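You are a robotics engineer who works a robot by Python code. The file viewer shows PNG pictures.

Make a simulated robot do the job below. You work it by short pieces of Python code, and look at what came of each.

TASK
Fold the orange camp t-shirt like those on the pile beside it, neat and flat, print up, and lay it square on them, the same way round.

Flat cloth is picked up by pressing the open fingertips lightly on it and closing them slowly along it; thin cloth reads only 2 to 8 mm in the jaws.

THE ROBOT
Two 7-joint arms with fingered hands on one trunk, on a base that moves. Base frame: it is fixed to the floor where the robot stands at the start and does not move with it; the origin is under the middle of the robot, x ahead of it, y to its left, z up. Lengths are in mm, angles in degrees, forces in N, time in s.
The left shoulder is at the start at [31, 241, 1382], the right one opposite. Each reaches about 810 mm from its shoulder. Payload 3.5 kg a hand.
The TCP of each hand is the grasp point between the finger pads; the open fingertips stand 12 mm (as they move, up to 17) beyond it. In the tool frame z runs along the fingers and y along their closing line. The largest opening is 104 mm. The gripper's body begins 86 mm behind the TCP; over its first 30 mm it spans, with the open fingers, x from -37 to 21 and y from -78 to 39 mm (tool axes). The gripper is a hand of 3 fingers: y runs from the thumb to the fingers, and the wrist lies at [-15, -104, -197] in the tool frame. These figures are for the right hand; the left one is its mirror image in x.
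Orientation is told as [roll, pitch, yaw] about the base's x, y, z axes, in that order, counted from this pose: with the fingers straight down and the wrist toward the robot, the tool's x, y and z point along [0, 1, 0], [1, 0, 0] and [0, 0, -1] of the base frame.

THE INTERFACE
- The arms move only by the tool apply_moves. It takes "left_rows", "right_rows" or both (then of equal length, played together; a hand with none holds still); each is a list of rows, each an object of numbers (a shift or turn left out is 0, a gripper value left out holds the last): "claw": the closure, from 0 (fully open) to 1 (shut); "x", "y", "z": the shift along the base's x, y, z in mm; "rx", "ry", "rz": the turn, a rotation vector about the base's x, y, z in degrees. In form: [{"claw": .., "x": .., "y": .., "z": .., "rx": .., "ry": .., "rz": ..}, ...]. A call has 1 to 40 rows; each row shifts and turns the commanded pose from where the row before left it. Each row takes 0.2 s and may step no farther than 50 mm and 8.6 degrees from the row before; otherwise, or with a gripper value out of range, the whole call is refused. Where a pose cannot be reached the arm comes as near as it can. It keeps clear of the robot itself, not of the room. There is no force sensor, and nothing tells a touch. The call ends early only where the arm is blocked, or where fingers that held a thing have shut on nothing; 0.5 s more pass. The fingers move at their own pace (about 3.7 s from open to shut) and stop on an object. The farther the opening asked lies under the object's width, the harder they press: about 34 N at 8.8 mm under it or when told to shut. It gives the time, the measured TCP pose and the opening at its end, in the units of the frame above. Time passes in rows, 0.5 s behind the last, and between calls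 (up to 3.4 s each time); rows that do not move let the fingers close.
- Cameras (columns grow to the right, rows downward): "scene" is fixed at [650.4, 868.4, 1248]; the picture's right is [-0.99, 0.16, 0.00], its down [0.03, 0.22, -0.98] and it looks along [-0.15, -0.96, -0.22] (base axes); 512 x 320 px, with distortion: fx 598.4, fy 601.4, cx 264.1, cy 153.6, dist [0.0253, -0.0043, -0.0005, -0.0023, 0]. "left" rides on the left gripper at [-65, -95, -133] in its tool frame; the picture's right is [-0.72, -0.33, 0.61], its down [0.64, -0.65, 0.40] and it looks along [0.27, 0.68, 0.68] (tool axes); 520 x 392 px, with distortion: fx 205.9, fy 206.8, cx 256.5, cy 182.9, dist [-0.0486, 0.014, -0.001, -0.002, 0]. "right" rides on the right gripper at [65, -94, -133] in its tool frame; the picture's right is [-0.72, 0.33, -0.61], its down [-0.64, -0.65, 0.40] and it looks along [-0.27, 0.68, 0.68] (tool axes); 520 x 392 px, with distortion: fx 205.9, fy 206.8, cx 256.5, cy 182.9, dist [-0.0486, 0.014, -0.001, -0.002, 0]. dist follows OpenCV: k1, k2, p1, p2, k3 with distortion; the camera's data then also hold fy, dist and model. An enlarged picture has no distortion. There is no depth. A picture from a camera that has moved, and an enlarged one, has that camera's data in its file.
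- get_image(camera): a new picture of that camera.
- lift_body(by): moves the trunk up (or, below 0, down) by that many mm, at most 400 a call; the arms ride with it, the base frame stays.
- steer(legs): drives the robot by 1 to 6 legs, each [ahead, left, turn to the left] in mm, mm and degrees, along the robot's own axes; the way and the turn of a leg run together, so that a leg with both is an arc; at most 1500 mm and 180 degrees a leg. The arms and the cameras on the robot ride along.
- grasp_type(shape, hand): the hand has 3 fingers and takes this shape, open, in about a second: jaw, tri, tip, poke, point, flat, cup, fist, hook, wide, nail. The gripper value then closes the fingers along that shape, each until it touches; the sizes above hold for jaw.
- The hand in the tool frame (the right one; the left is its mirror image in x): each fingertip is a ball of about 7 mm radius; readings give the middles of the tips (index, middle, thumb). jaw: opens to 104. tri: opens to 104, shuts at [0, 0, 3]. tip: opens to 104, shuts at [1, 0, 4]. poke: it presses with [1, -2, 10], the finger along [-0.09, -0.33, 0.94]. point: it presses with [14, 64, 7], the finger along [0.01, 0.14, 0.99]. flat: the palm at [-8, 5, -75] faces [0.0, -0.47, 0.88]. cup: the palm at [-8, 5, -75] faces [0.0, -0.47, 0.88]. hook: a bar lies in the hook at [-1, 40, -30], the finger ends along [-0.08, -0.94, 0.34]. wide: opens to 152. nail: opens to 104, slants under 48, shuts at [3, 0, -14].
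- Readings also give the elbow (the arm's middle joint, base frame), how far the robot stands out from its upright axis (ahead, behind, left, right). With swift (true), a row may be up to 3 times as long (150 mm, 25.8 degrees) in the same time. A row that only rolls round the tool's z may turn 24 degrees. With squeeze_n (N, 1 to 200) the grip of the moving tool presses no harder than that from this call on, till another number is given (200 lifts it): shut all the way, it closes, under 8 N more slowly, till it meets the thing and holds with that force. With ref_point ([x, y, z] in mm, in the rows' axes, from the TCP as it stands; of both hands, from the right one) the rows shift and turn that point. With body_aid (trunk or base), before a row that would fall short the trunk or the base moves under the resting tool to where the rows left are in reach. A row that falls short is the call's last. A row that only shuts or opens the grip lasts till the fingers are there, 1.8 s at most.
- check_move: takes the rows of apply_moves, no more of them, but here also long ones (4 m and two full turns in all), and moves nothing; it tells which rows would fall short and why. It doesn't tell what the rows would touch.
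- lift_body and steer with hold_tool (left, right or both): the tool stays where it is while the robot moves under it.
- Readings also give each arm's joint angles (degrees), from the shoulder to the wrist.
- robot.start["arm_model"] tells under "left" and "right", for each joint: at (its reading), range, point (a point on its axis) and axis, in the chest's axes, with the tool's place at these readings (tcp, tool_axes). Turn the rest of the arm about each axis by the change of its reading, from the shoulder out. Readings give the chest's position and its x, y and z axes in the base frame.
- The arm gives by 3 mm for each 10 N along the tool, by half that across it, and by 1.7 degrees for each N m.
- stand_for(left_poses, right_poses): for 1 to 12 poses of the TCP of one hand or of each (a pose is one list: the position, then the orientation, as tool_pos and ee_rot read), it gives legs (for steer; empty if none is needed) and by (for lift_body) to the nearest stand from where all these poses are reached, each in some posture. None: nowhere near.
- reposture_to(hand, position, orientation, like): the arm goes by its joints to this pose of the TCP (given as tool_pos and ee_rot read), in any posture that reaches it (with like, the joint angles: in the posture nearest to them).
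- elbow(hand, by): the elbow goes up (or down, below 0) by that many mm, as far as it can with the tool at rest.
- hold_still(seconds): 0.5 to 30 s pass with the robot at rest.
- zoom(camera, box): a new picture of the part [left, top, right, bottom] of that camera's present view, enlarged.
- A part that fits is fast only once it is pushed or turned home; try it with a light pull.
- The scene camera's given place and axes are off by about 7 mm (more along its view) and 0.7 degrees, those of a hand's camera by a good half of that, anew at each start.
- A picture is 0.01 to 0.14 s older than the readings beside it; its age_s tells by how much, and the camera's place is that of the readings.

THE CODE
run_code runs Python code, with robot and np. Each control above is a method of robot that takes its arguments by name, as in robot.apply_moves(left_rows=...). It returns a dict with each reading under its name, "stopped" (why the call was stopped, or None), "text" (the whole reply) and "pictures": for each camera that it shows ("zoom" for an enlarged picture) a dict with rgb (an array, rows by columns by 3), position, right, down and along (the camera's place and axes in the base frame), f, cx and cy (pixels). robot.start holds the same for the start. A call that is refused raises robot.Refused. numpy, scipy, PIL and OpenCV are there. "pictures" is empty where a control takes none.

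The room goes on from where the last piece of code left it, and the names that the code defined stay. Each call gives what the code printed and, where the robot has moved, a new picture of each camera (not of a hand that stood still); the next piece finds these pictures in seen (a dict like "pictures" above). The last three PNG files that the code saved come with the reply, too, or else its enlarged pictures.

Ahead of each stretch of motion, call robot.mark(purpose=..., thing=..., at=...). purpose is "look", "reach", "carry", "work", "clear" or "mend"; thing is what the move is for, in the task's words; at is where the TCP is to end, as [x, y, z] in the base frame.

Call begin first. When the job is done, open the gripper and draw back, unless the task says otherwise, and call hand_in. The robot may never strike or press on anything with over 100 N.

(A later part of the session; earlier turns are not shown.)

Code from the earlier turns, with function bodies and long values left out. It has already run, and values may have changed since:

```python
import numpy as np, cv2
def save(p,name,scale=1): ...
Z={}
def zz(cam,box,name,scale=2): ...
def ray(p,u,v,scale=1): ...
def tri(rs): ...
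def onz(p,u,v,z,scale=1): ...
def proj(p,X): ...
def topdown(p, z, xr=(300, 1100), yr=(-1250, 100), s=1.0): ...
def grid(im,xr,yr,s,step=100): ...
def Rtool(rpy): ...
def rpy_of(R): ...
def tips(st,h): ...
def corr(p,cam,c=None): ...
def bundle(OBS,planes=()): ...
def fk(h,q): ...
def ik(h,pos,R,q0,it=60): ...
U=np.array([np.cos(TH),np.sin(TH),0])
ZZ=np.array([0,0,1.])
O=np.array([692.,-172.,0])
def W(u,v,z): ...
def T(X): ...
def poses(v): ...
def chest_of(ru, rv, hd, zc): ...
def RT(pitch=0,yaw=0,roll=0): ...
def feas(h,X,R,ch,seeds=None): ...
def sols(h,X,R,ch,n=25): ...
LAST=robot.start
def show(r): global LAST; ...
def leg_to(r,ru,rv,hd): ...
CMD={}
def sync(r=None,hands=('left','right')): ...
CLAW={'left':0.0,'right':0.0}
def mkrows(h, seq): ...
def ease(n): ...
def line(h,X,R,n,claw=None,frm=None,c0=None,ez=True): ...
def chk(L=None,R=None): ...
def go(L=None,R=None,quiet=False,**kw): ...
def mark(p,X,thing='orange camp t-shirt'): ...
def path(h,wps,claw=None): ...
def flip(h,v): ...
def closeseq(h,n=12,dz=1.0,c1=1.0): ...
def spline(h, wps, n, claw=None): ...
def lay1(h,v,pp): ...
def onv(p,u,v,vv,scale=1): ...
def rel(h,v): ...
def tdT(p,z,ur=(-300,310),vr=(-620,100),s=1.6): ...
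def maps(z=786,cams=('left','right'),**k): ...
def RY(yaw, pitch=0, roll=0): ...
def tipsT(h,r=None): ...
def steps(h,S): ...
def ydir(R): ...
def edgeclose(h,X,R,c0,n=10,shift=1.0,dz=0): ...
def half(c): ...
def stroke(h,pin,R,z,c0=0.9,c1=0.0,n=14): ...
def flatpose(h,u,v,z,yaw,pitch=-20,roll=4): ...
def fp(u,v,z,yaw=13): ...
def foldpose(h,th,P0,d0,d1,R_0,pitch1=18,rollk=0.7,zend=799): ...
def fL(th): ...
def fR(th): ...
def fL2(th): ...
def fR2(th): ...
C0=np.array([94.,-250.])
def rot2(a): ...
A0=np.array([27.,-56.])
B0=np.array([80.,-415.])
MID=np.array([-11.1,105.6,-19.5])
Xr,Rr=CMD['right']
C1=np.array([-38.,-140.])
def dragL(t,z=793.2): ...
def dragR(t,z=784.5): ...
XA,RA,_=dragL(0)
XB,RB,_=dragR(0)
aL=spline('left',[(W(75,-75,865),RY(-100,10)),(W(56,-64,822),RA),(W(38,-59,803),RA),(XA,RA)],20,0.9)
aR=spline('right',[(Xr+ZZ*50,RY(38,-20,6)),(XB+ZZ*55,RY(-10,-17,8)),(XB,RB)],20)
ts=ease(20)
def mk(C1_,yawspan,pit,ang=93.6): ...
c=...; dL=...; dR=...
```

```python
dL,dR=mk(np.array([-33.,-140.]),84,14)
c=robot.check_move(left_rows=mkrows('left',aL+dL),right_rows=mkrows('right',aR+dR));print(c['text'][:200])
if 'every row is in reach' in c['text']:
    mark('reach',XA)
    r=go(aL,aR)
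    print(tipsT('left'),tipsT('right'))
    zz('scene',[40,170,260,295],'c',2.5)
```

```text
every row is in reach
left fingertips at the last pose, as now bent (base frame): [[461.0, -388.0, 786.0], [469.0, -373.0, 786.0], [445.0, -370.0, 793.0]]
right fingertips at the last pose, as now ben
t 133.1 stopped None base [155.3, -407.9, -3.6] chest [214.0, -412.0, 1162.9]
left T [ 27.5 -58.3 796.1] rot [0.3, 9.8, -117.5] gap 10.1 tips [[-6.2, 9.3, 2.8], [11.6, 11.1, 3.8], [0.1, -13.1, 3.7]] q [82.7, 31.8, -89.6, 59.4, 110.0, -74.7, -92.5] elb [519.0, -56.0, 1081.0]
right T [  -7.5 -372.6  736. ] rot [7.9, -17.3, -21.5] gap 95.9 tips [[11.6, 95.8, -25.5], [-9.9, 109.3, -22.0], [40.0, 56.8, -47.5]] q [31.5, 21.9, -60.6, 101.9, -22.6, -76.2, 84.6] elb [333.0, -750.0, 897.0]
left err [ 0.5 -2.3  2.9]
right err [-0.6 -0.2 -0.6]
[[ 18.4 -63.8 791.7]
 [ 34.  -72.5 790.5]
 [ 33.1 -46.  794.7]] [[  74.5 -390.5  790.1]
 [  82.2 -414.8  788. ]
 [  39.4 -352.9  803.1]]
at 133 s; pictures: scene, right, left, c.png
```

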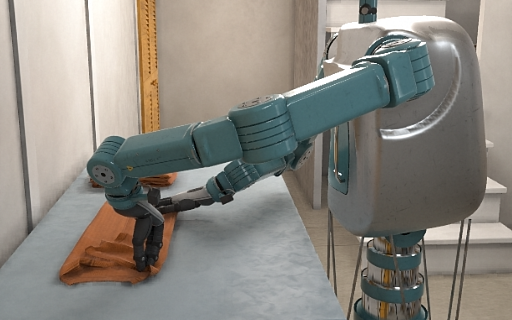

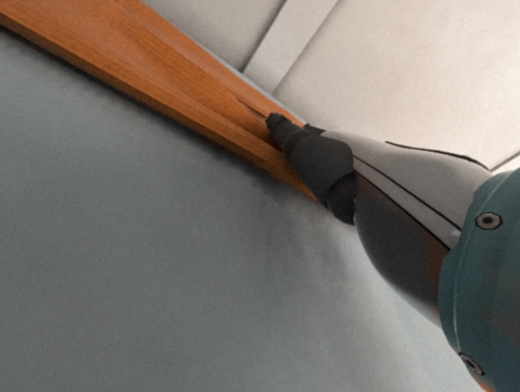

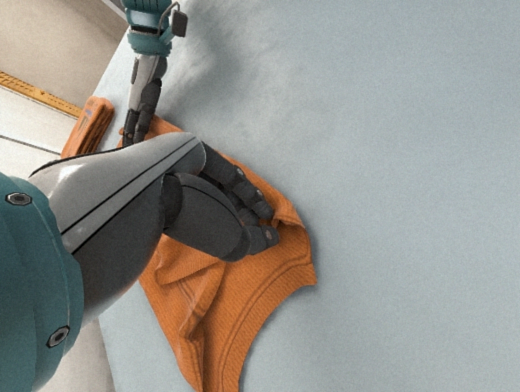

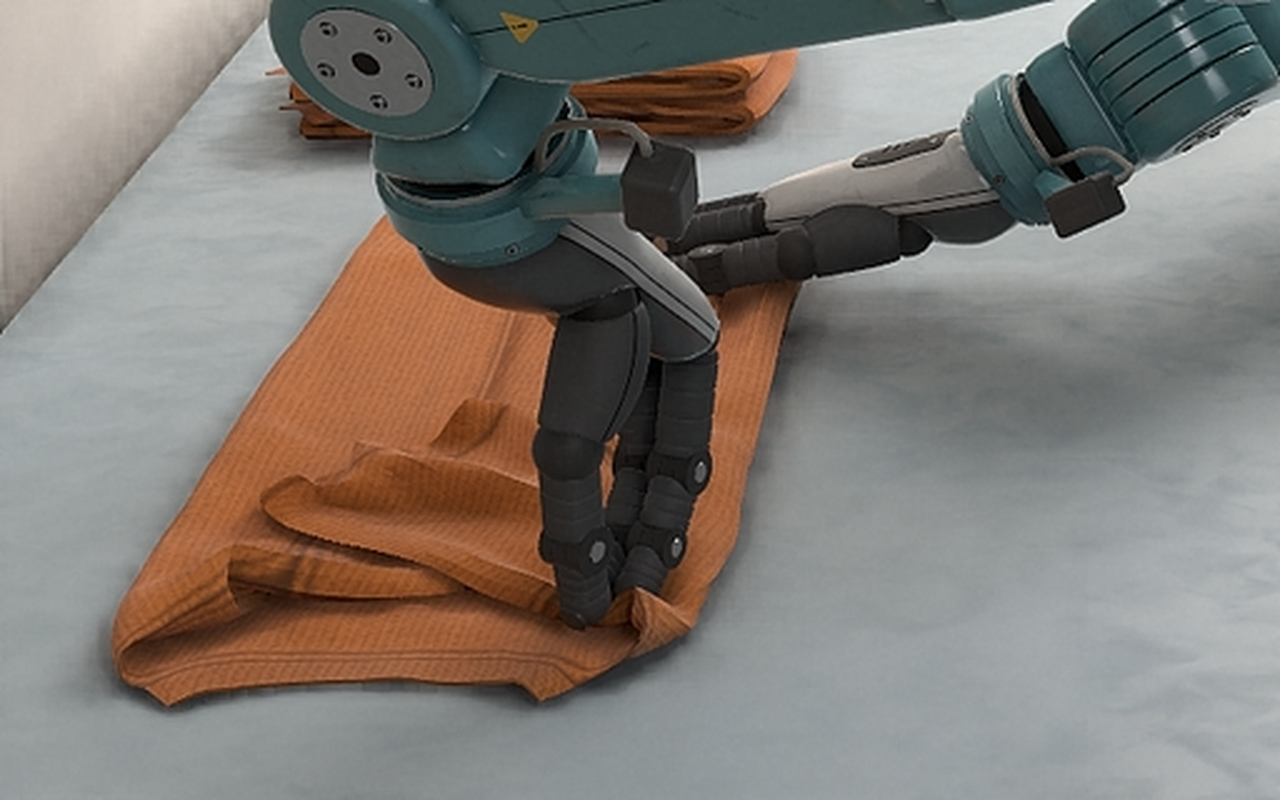

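```python
dL=[(x+ZZ*0.5,r_,c_) for x,r_,c_ in dL];dR=[(x-ZZ*3.5,r_,c_) for x,r_,c_ in dR]
pL=[(CMD['left'][0],CMD['left'][1],None)]*2;pR=line('right',XB-ZZ*3.5,RB,2)
mark('work',dL[-1][0])
r=go(pL+dL[:7],pR+dR[:7])
print(tipsT('left'),tipsT('right'))
zz('scene',[40,170,300,295],'c',2.5)
```

```text
t 135.6 stopped None base [155.3, -407.8, -3.6] chest [213.5, -411.8, 1162.6]
left T [-99.1 -81.2 797.7] rot [0.4, 10.9, -91.2] gap 10.1 tips [[-6.3, 12.3, 4.0], [10.1, 12.2, 4.4], [0.1, -13.1, 3.7]] q [81.6, 53.9, -96.3, 109.2, 88.1, -51.9, -36.3] elb [456.0, 40.0, 1095.0]
right T [  27.5 -365.7  736.9] rot [7.9, -18.4, 3.3] gap 0.0 tips [[10.9, 94.6, -22.2], [-10.0, 105.5, -19.4], [40.0, 56.8, -47.5]] q [40.1, 31.4, -64.5, 97.6, -6.6, -48.5, 71.7] elb [358.0, -798.0, 933.0]
left err [ 1.  -1.6  4. ]
right err [ 1.1 -1.5  3.8]
[[-104.8  -92.7  791.4]
 [ -88.5  -91.9  791.1]
 [ -99.5  -67.6  796.5]] [[ 108.2 -348.   789. ]
 [ 122.8 -366.7  787.1]
 [  60.5 -328.3  804.7]]
at 136 s; pictures: scene, right, left, c.png
```

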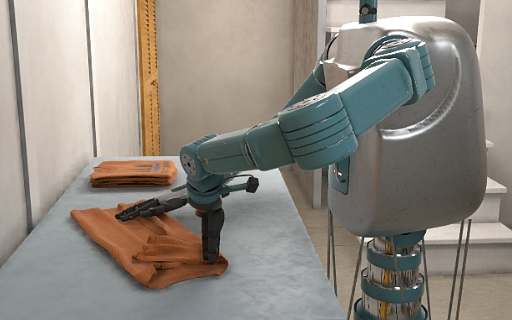

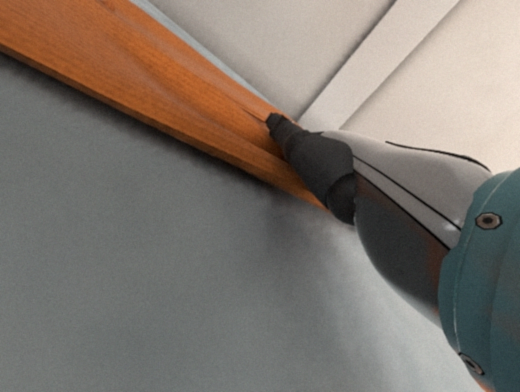

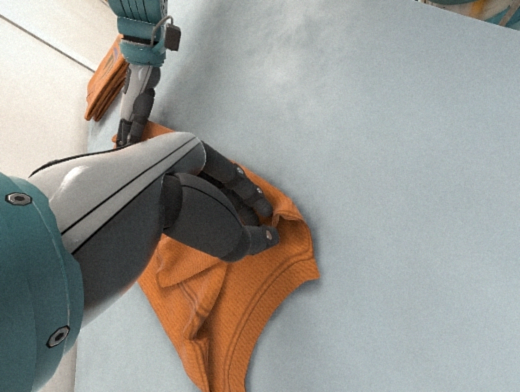

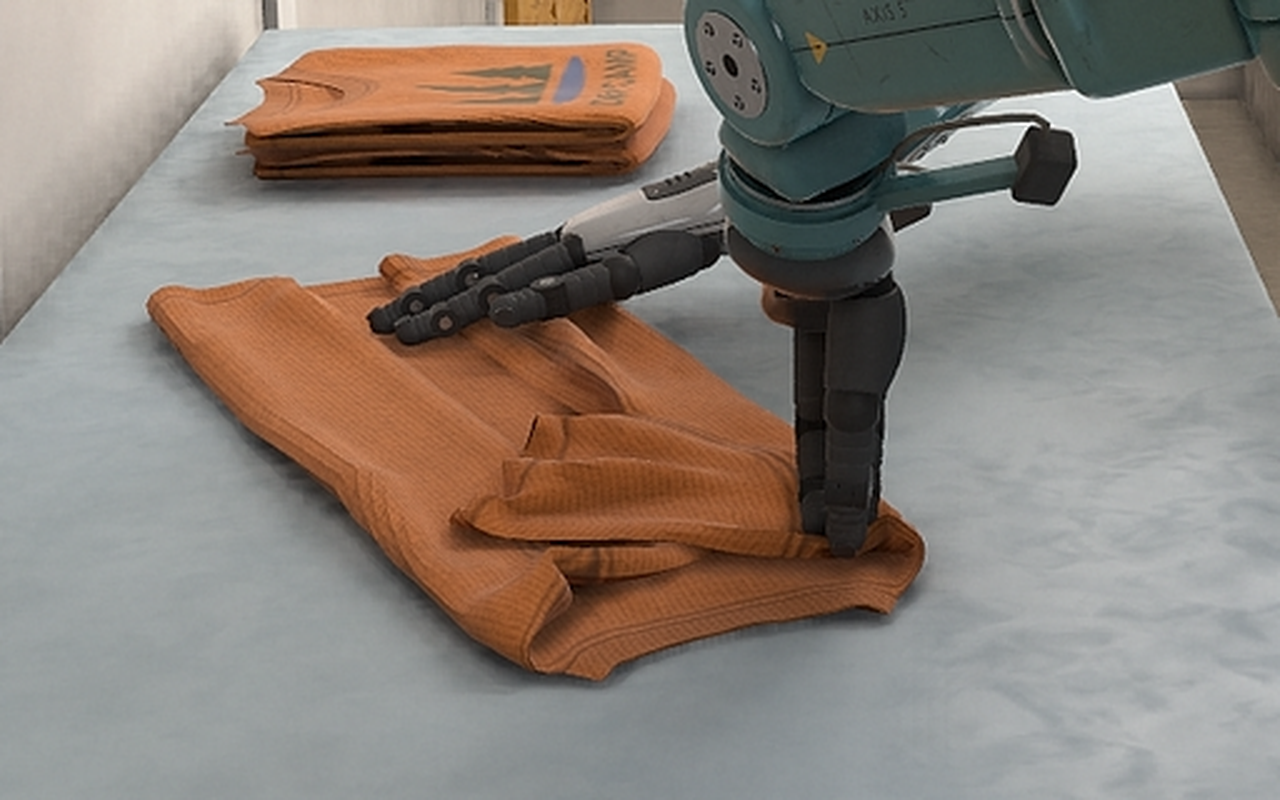

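```python
L=[(x+ZZ*min(1.8,0.6*(i+1)),r_,c_) for i,(x,r_,c_) in enumerate(dL[7:])];R_=dR[7:]
r=go(L,R_)
print(tipsT('left'),tipsT('right'))
zz('scene',[20,170,340,320],'c',2.5)
```

```text
t 139.3 stopped None base [155.3, -407.8, -3.6] chest [213.8, -411.8, 1162.5]
left T [-223.1 -219.1  796.5] rot [0.3, 13.9, -33.8] gap 3.1 tips [[-4.5, 6.9, 2.3], [11.3, 7.1, 2.8], [-0.6, -9.4, 3.3]] q [63.7, 30.1, -93.3, 135.1, 30.9, -90.3, 72.3] elb [481.0, -62.0, 997.0]
right T [  79.5 -222.8  736.7] rot [8.0, -18.8, 57.9] gap 0.0 tips [[12.1, 94.8, -23.4], [-11.1, 106.5, -18.8], [40.0, 56.8, -47.5]] q [84.6, -3.0, -145.0, 36.6, 43.6, 30.9, 71.6] elb [504.0, -640.0, 1059.0]
left err [-0.7 -0.   1. ]
right err [ 4.1 -1.1  3.6]
[[-220.1 -226.   792.6]
 [-212.1 -212.4  792.1]
 [-232.  -214.6  795.6]] [[ 110.7 -146.8  790.8]
 [ 136.9 -145.5  787.2]
 [  68.  -174.7  804.8]]
at 139 s; pictures: scene, right, left, c.png
```

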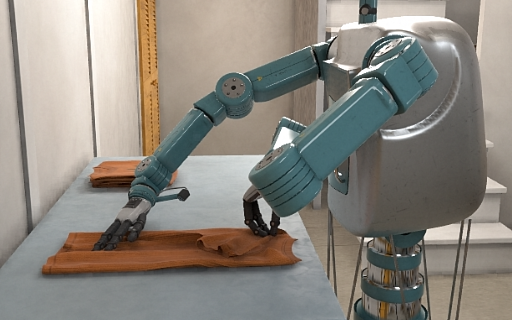

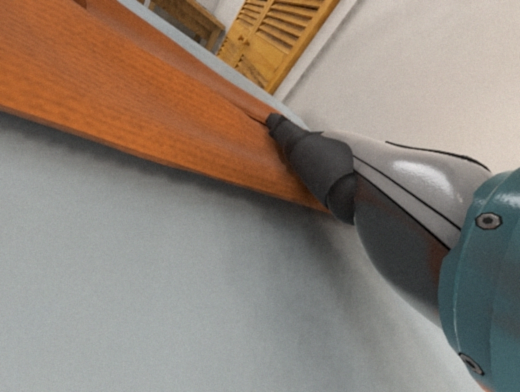

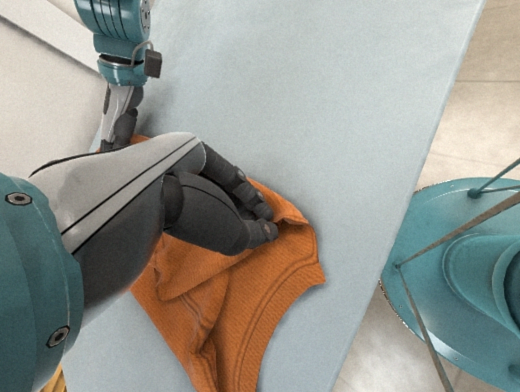

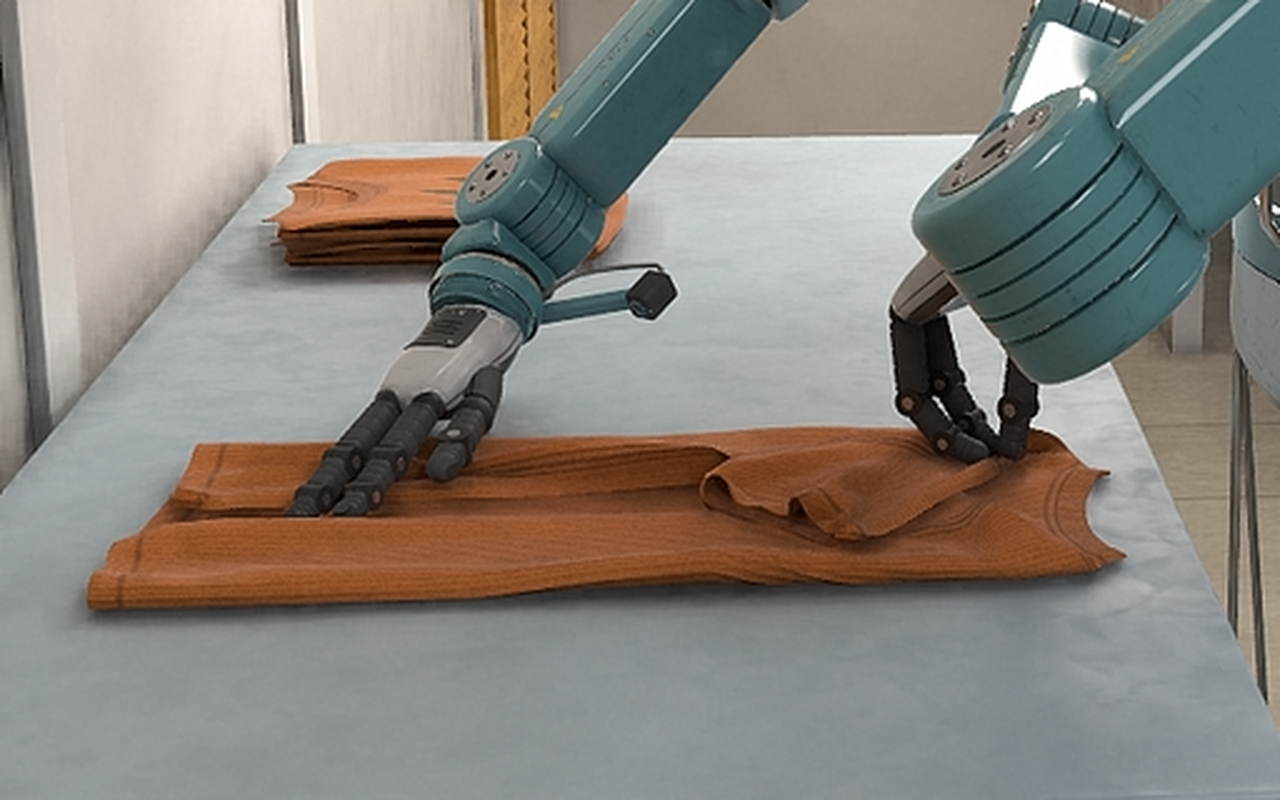

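```python
Xl,Rl=CMD['left'];Xr,Rr=CMD['right']
a=line('left',Xl+ZZ*6,Rl,2,0.75,ez=False)
L=a+spline('left',[(Xl+ZZ*50,Rl),(W(-90,-150,900),RY(-10,5))],10,0.6)[1:]
L=a+[(x,r_,0.7) for x,r_,_ in line('left',Xl+ZZ*55+U*10,Rl,3,frm=a[-1][:2],ez=False)]
L+=[(x,r_,0.65) for x,r_,_ in line('left',W(-60,-170,905),RY(-8,4),7,frm=L[-1][:2])]
R_=spline('right',[(Xr+ZZ*45,RY(55,-14,6)),(W(10,-370,880),RY(12,0,0))],12)
print(steps('left',L),steps('right',R_))
c=robot.check_move(left_rows=mkrows('left',L),right_rows=mkrows('right',R_));print(c['text'][:300])
if 'every row is in reach' in c['text']:
    mark('reach',W(195,-208,795))
    r=go(L,R_)
    lg=leg_to(LAST,-520,-140,0);print(lg)
    r=show(robot.steer(legs=[lg]))
    r=show(robot.grasp_type(shape='jaw',hand='right'));CLAW['right']=0;sync()
    zz('scene',[20,170,340,320],'c',2.5);maps(788,vr=(-400,100))
```

```text
(np.float64(30.078506645837994), np.float64(4.2932231397529765)) (np.float64(27.18636998878196), np.float64(5.79161568687194))
left hand would fall short: row 2, 3, 4, 5 (row 2: the arm would meet the robot's body; short by 3.0 mm and 0.0 degrees; another posture of the arm reaches the last pose; with body_aid the robot looks for a place from which the rows are in reach)
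left fingertips at the last pose, as now bent (base f
at 140 s; pictures: scene
```

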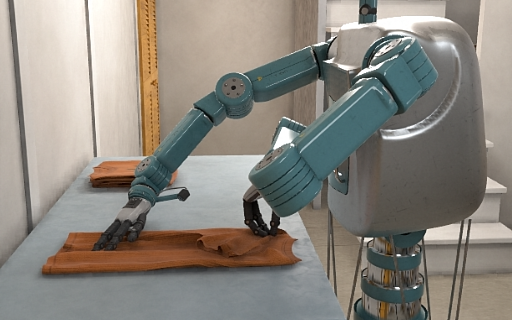

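```python
def liftL(p1,p2,yaw):
    a=line('left',Xl+ZZ*10,RY(-30,p1),2,0.8,ez=False)
    L=a+[(x,r_,0.75) for x,r_,_ in line('left',Xl+ZZ*55+U*25,RY(yaw,p2),3,frm=a[-1][:2],ez=False)]
    return L+[(x,r_,0.65) for x,r_,_ in line('left',W(-60,-170,905),RY(-8,4),7,frm=L[-1][:2])]
for args in [(18,22,-30),(20,26,-35)]:
    L=liftL(*args)
    c=robot.check_move(left_rows=mkrows('left',L),right_rows=mkrows('right',R_));print(c['text'][:300])
    if 'every row is in reach' in c['text']: break
if 'every row is in reach' in c['text']:
    mark('reach',W(195,-208,795))
    r=go(L,R_)
    lg=leg_to(LAST,-520,-140,0);print(lg)
    r=show(robot.steer(legs=[lg]))
    r=show(robot.grasp_type(shape='jaw',hand='right'));CLAW['right']=0;sync()
    zz('scene',[20,170,340,320],'c',2.5);maps(788,vr=(-400,100))
```

```text
every row is in reach
left fingertips at the last pose, as now bent (base frame): [[626.0, -344.0, 901.0], [629.0, -329.0, 901.0], [611.0, -337.0, 902.0]]
right fingertips at the last pose, as now bent (base frame): [[770.0, -518.0, 900.0], [785.0, -538.0, 897.0], [729.0, -495.0, 925.0]]
t 143.4 stopped None base [155.3, -407.8, -3.6] chest [214.7, -411.7, 1162.3]
left T [ -61.7 -170.8  904.1] rot [0.2, 4.1, -12.0] gap 35.3 tips [[-5.5, 25.4, 4.3], [11.1, 24.2, 3.9], [-0.1, -25.1, 2.3]] q [76.3, 36.7, -75.4, 125.5, 43.0, -92.1, 73.0] elb [501.0, -31.0, 1064.0]
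right T [  10.2 -370.6  878.5] rot [0.1, 0.2, 8.3] gap 0.0 tips [[11.3, 94.3, -21.0], [-10.4, 106.0, -19.9], [40.0, 56.8, -47.5]] q [114.4, 28.9, -124.8, 110.7, 49.6, -51.5, 90.3] elb [480.0, -796.0, 1214.0]
left err [-1.7 -0.8 -0.9]
right err [ 0.2 -0.6 -1.5]
[0.4779906011421104, 129.94264147386926, -0.10000000000000053]
t 145.0 stopped None base [164.2, -278.9, -3.9] chest [223.4, -283.1, 1162.3]
left T [-61.3 -41.8 904.1] rot [0.2, 4.2, -12.0] gap 35.3 tips [[-5.5, 25.4, 4.3], [11.1, 24.2, 3.9], [-0.1, -25.1, 2.3]] q [76.3, 36.7, -75.3, 125.5, 43.0, -92.2, 73.0] elb [509.0, 97.0, 1064.0]
right T [  10.5 -241.7  878.5] rot [0.1, 0.2, 8.3] gap 0.0 tips [[11.3, 94.3, -21.0], [-10.4, 106.0, -19.9], [40.0, 56.8, -47.5]] q [114.4, 28.8, -124.8, 110.7, 49.6, -51.5, 90.3] elb [489.0, -668.0, 1214.0]
t 145.9 stopped None base [165.5, -280.6, -3.9] chest [223.4, -283.0, 1162.3]
left T [-61.3 -41.7 904.2] rot [0.2, 4.1, -12.0] gap 35.3 tips [[-5.5, 25.4, 4.3], [11.1, 24.2, 3.9], [-0.1, -25.1, 2.3]] q [76.3, 36.7, -75.3, 125.5, 43.0, -92.2, 73.0] elb [509.0, 97.0, 1064.0]
right T [  10.4 -241.5  878.3] rot [0.1, 0.2, 8.3] gap 97.6 tips [[5.6, 58.0, 3.1], [-10.4, 61.7, 4.0], [8.6, -53.0, 3.2]] q [114.3, 28.8, -124.8, 110.7, 49.6, -51.5, 90.3] elb [489.0, -667.0, 1214.0]
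at 146 s; pictures: scene, right, left, c.png, m_left.png, m_right.png
```

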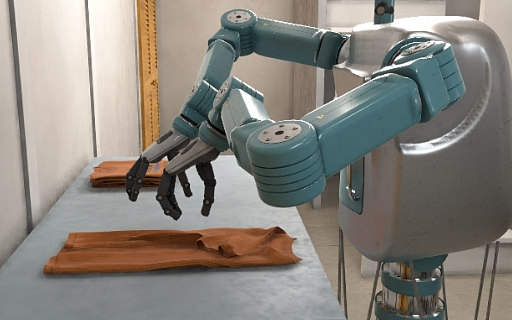

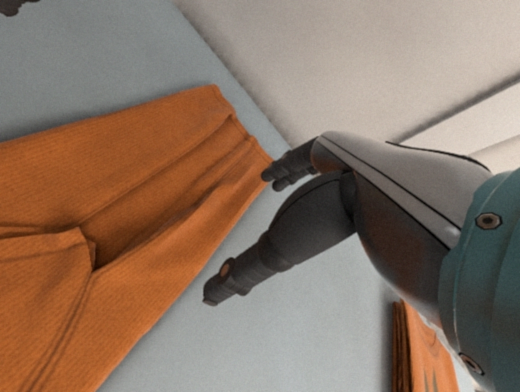

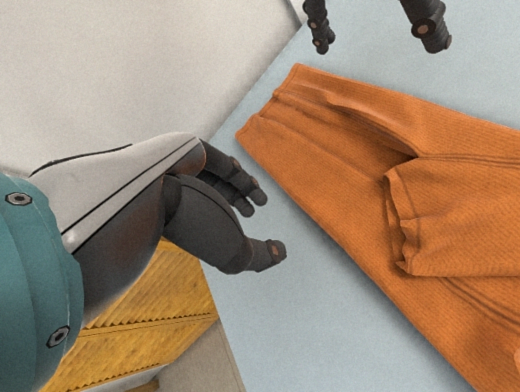

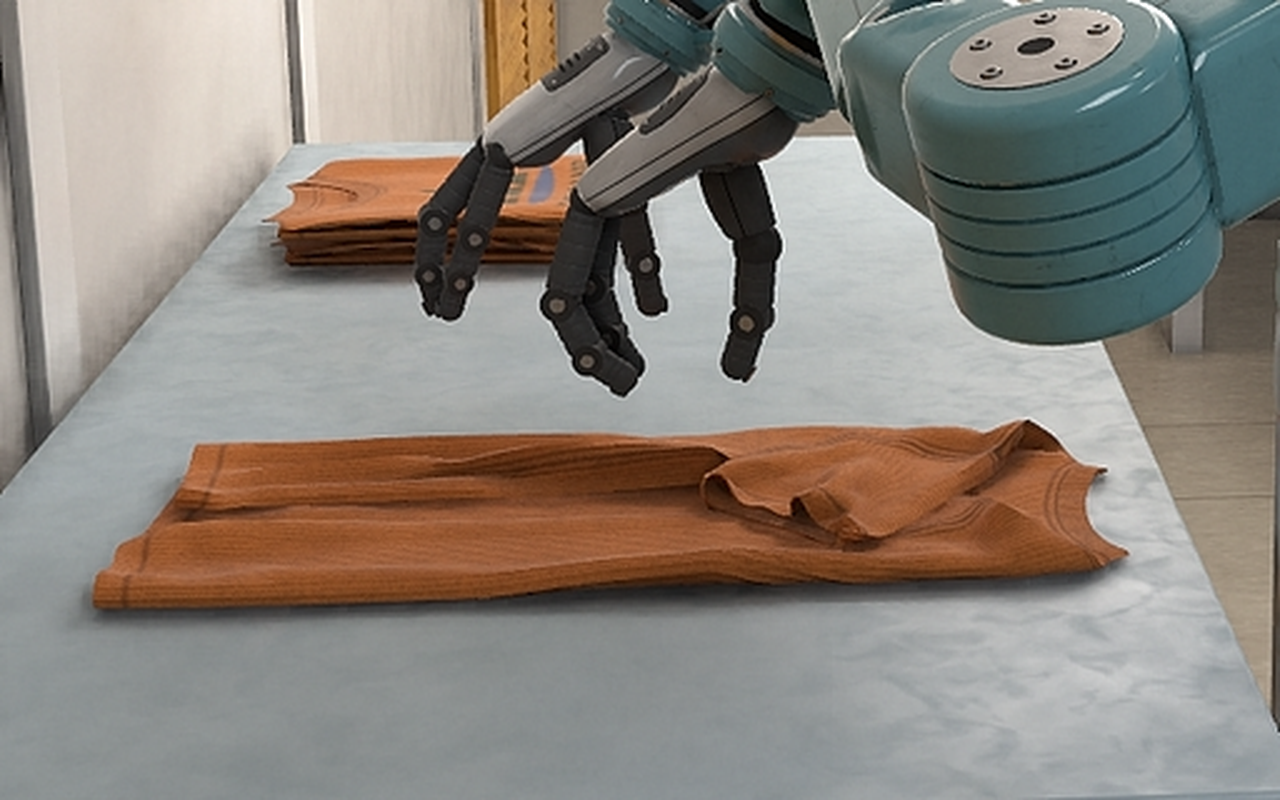

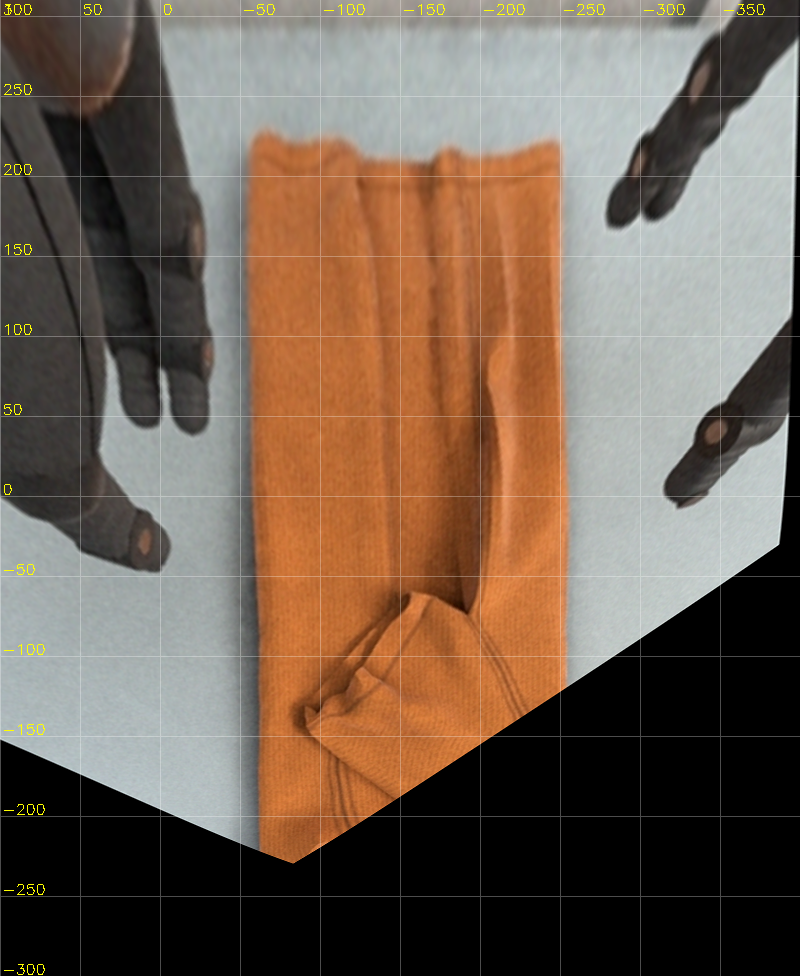

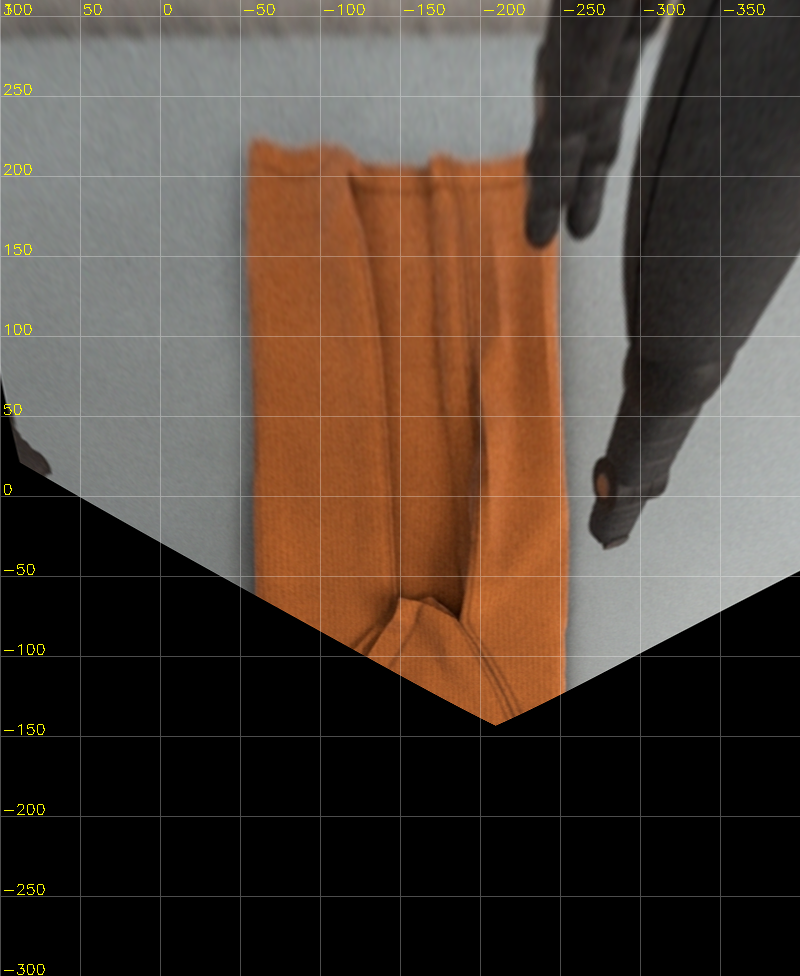

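```python
C=corr(Z['c'],'scene')
print('collar tips',T(onz(C,1128,553,781,2.5)),T(onz(C,1108,471,783,2.5)),'hem',T(onz(C,94,607,780,2.5)))
mark('reach',W(204,-216,792))
r=show(robot.lift_body(by=-40));sync()
def HL(p,t=8,ro=8): return RY(-t,p,ro)
def HR(p,t=8,ro=8): return RY(t,p,-ro)
# check the sign of the roll: wrists should lean outward
for n,R,w in (('L',HL(0),[15,-104,-197]),('R',HR(0),[-15,-104,-197])): print(n,T(O+R@np.array(w)))
```

```text
collar tips [-276.6  -92.   781. ] [-281.6 -200.7  783. ] hem [217.7 -64.7 780. ]
t 147.3 stopped None base [165.4, -280.6, -3.9] chest [237.6, -283.9, 1122.1]
left T [-61.4 -41.4 863.8] rot [0.2, 4.1, -12.0] gap 35.3 tips [[-5.5, 25.4, 4.3], [11.1, 24.2, 3.9], [-0.1, -25.1, 2.3]] q [57.5, 28.8, -53.1, 128.5, 31.4, -106.3, 58.3] elb [490.0, 65.0, 938.0]
right T [  10.3 -241.8  838.5] rot [0.1, 0.4, 8.4] gap 98.7 tips [[5.6, 58.0, 3.1], [-10.6, 59.8, 3.6], [0.6, -59.4, 1.3]] q [76.7, 36.3, -76.2, 114.0, 38.6, -79.1, 63.3] elb [468.0, -697.0, 1014.0]
L [-104.7    2.   197.2]
R [-104.7   -2.   197.2]
at 147 s; pictures: scene, right, left
```

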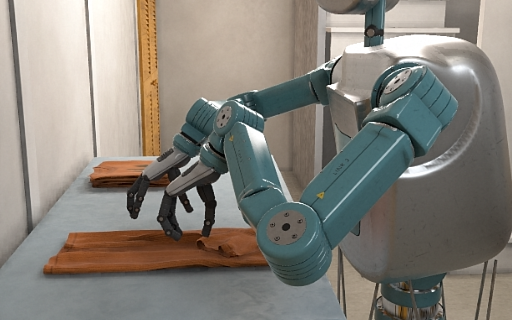

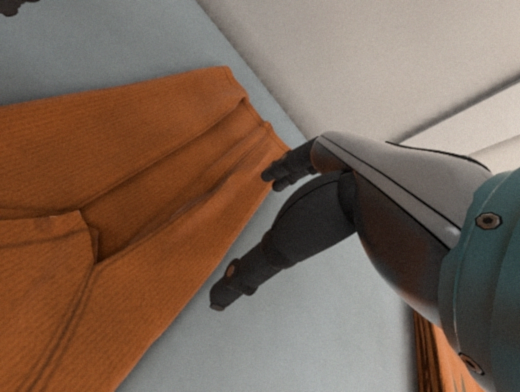

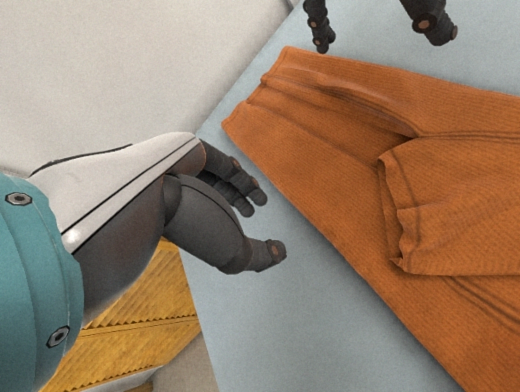

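```python
def HL(p,t=8,ro=8): return RY(-t,p,-ro)
def HR(p,t=8,ro=8): return RY(t,p,ro)
RL,RR=HL(-1),HR(-1)
XL=W(208,-86,792);XR=W(205,-215,792)
L=spline('left',[(W(150,-75,860),RL),(XL+ZZ*35,RL),(XL,RL)],15,0.70)
R_=spline('right',[(W(150,-228,855),RR),(XR+ZZ*35,RR),(XR,RR)],15,None);R_=[(x,r_,0.70) for x,r_,_ in R_]
print(steps('left',L),steps('right',R_))
print('cams',T(XL+RL@[-65,-95,-133]),T(XR+RR@[65,-94,-133]))
aL=line('left',W(150,-86,890),HL(-4),3,frm=(XL,RL));aL+=line('left',W(55,-87,962),HL(-10),4,frm=aL[-1][:2])
aR=line('right',W(150,-215,890),HR(-4),3,frm=(XR,RR));aR+=line('right',W(55,-216,962),HR(-10),4,frm=aR[-1][:2])
c=robot.check_move(left_rows=mkrows('left',L+aL),right_rows=mkrows('right',R_+aR));print(c['text'])
if 'every row is in reach' in c['text']:
    r=go(L,R_)
    print(tipsT('left'),tipsT('right'))
    zz('left',[180,120,380,320],'a',2);zz('right',[150,120,350,320],'b',2);zz('scene',[10,190,150,290],'c',2.5)
```

```text
(np.float64(29.05098672807939), np.float64(1.387988954727481)) (np.float64(23.332734101022798), np.float64(1.4049427505780507))
cams [ 105.1 -117.8  931.1] [ 103.1 -183.   931.1]
every row is in reach
left fingertips at the last pose, as now bent (base frame): [[765.0, -275.0, 964.0], [769.0, -258.0, 961.0], [717.0, -258.0, 955.0]]
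right fingertips at the last pose, as now bent (base frame): [[790.0, -381.0, 970.0], [793.0, -398.0, 967.0], [674.0, -396.0, 950.0]]
t 150.7 stopped None base [165.5, -280.6, -3.9] chest [236.6, -283.9, 1122.1]
left T [208.1 -86.7 795.2] rot [-8.0, -0.9, -11.8] gap 31.8 tips [[-5.3, 23.4, 4.3], [11.6, 23.0, 4.1], [0.3, -23.8, 3.1]] q [75.1, 0.8, -47.8, 39.3, 34.8, -53.7, 24.1] elb [550.0, -81.1, 999.0]
right T [ 204.8 -215.1  794.7] rot [8.0, -1.3, 4.1] gap 32.5 tips [[6.1, 23.4, 4.1], [-10.9, 22.5, 4.2], [-0.2, -24.5, 2.0]] q [80.3, 8.7, -69.8, 44.8, 51.1, -48.8, 32.8] elb [524.0, -563.0, 1017.0]
left err [ 0.1 -0.7  3.2]
right err [-0.2 -0.1  2.7]
[[230.5 -95.8 792. ]
 [232.5 -79.2 789.9]
 [184.6 -83.5 791.7]] [[ 227.2 -205.4  792. ]
 [ 228.6 -222.2  789.5]
 [ 180.6 -218.4  792.1]]
at 151 s; pictures: scene, right, left, a.png, b.png, c.png
```

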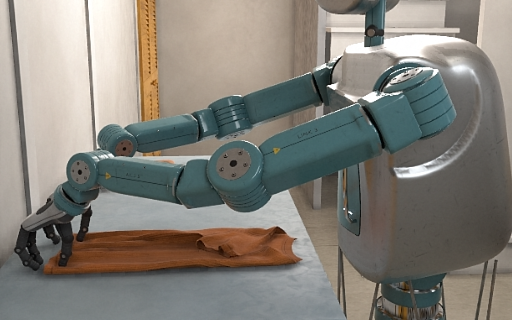

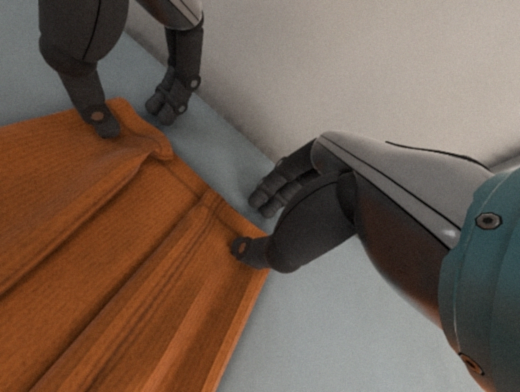

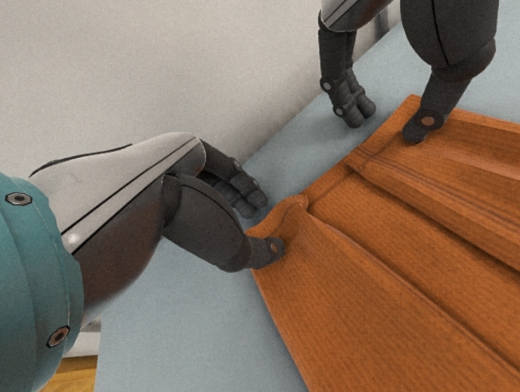

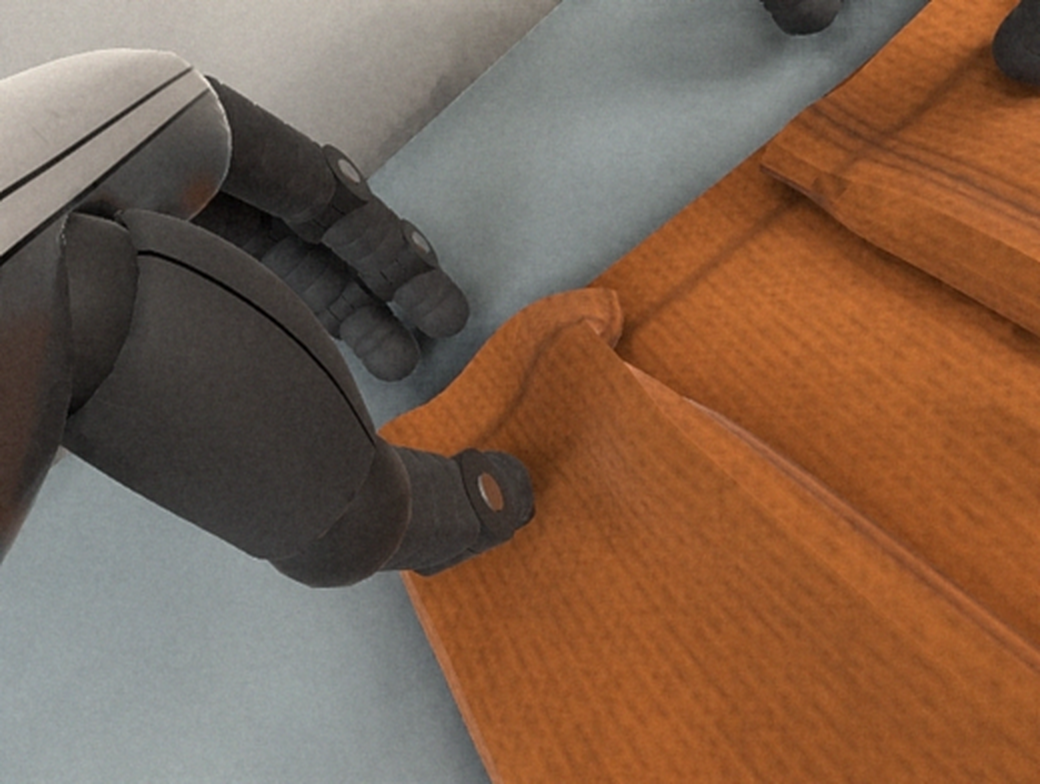

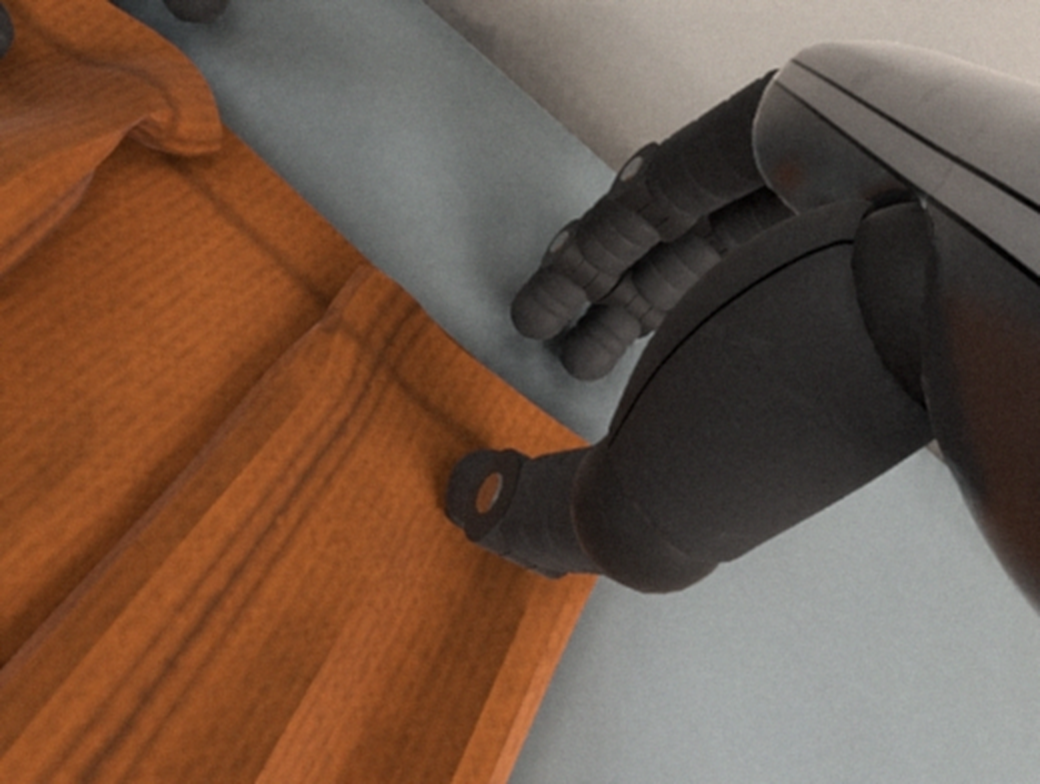

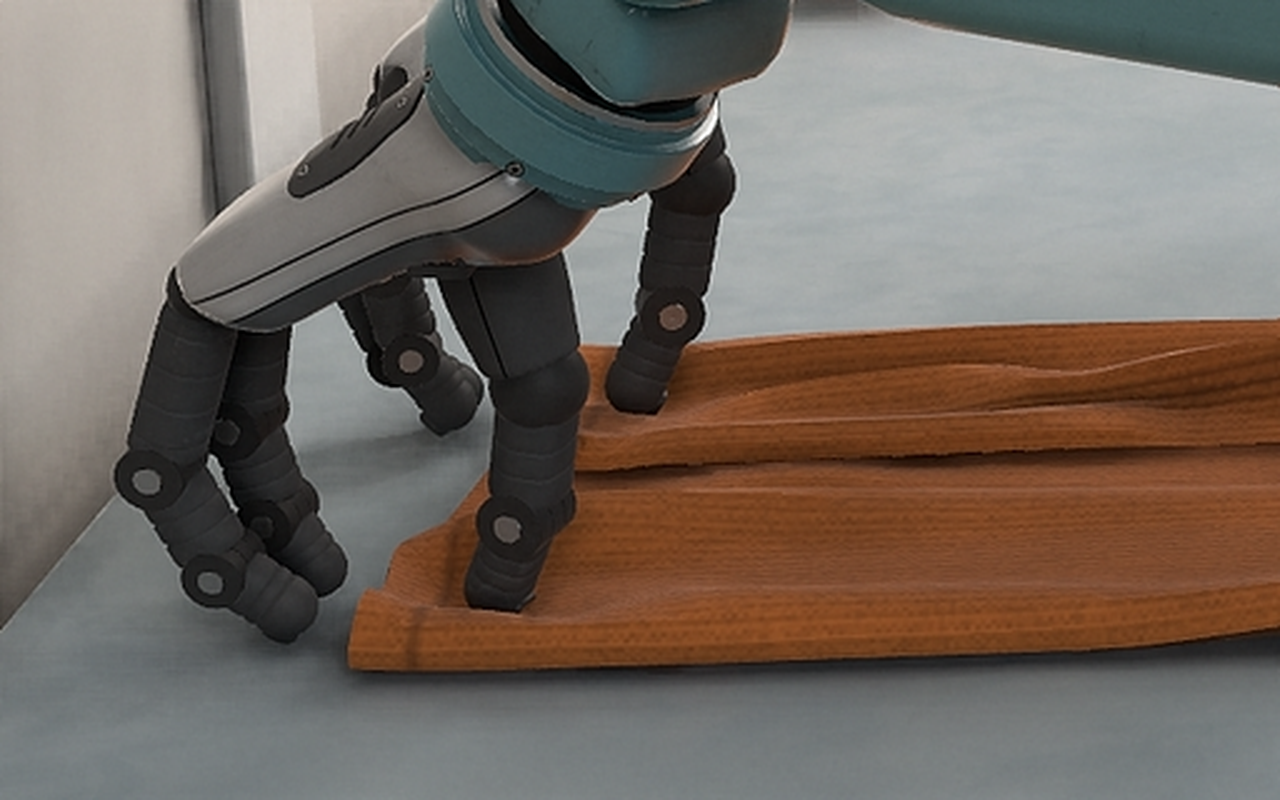

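```python
for c in ('scene','left','right'):
    p=robot.get_image(camera=c)['pictures'][c]
    save(p,c+'.png',2)
```

```text
at 151 s; pictures: scene.png, left.png, right.png
```

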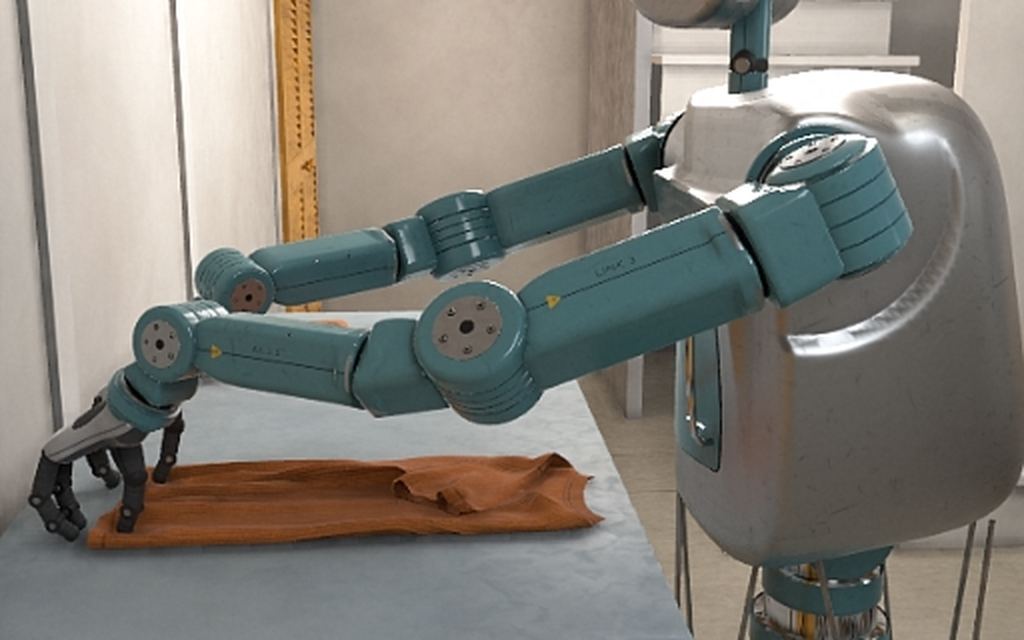

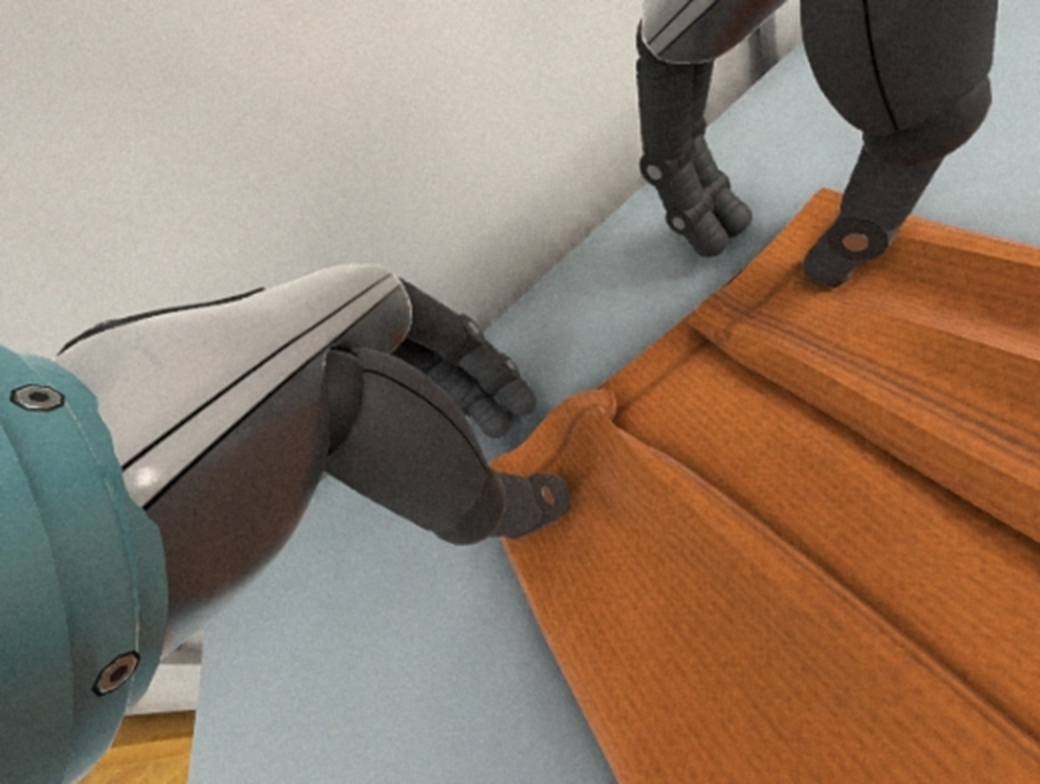

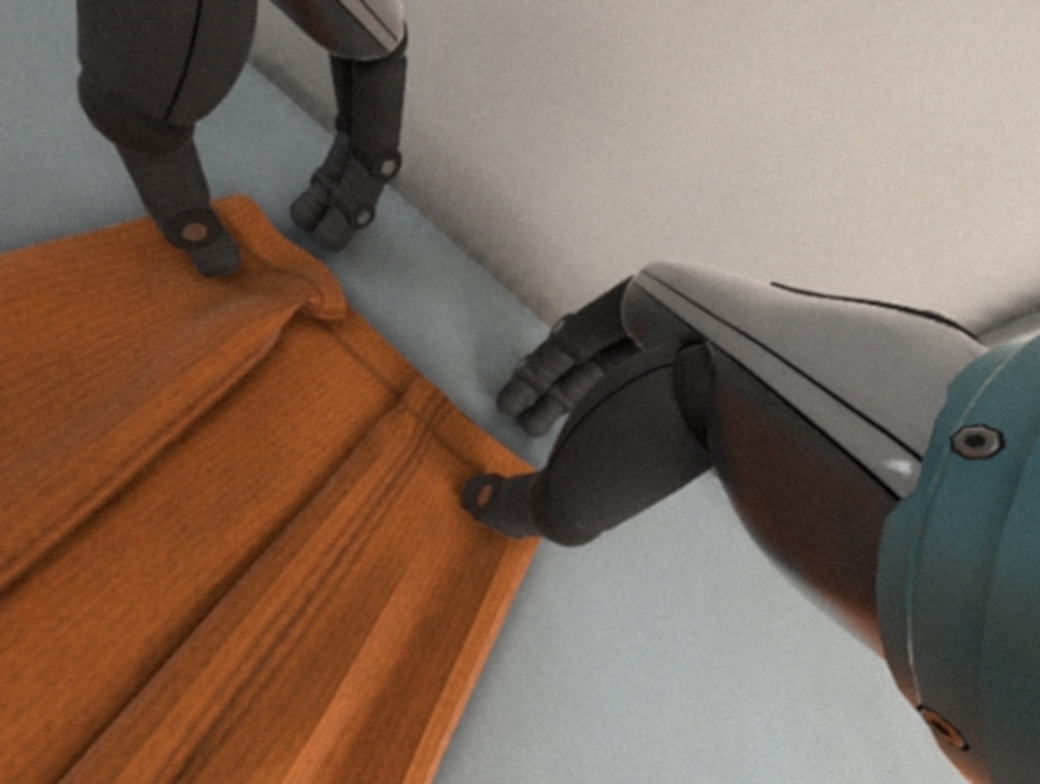

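```python
XL,RL=CMD['left'];XR,RR=CMD['right']
print(tipsT('left'),tipsT('right'))
L=edgeclose('left',XL,RL,0.70,n=9,shift=-1,dz=0.7)[2:];R=edgeclose('right',XR,RR,0.70,n=9,shift=-1,dz=0.5)[2:]
mark('reach',L[-1][0])
r=go(L,R,squeeze_n=10)
print(tipsT('left'),tipsT('right'))
```

```text
[[230.5 -95.8 792. ]
 [232.5 -79.2 789.9]
 [184.6 -83.5 791.7]] [[ 227.2 -205.4  792. ]
 [ 228.6 -222.2  789.5]
 [ 180.6 -218.4  792.1]]
t 153.5 stopped None base [165.5, -280.7, -3.9] chest [237.0, -284.0, 1121.6]
left T [194.2 -84.8 794.5] rot [-8.0, -0.9, -11.7] gap 5.9 tips [[-4.6, 7.1, 3.2], [11.7, 6.6, 3.5], [-0.6, -7.3, 1.8]] q [72.6, 4.9, -50.6, 49.0, 34.6, -56.9, 29.1] elb [546.0, -60.0, 986.0]
right T [ 192.7 -216.2  795.7] rot [8.1, -1.4, 4.2] gap 0.0 tips [[5.7, 4.6, 4.6], [-12.6, 2.3, 4.1], [1.0, -9.9, 4.6]] q [80.1, 12.6, -72.8, 52.7, 50.1, -50.1, 38.4] elb [520.0, -583.0, 1014.0]
left err [ 0.  -0.8  1.8]
right err [1.5 0.7 3.2]
[[200.6 -90.8 792.1]
 [202.3 -74.8 789.5]
 [186.9 -84.7 792.7]] [[ 196.4 -209.3  792.1]
 [ 196.7 -227.7  789.9]
 [ 182.7 -215.9  791. ]]
at 153 s; pictures: scene, right, left
```

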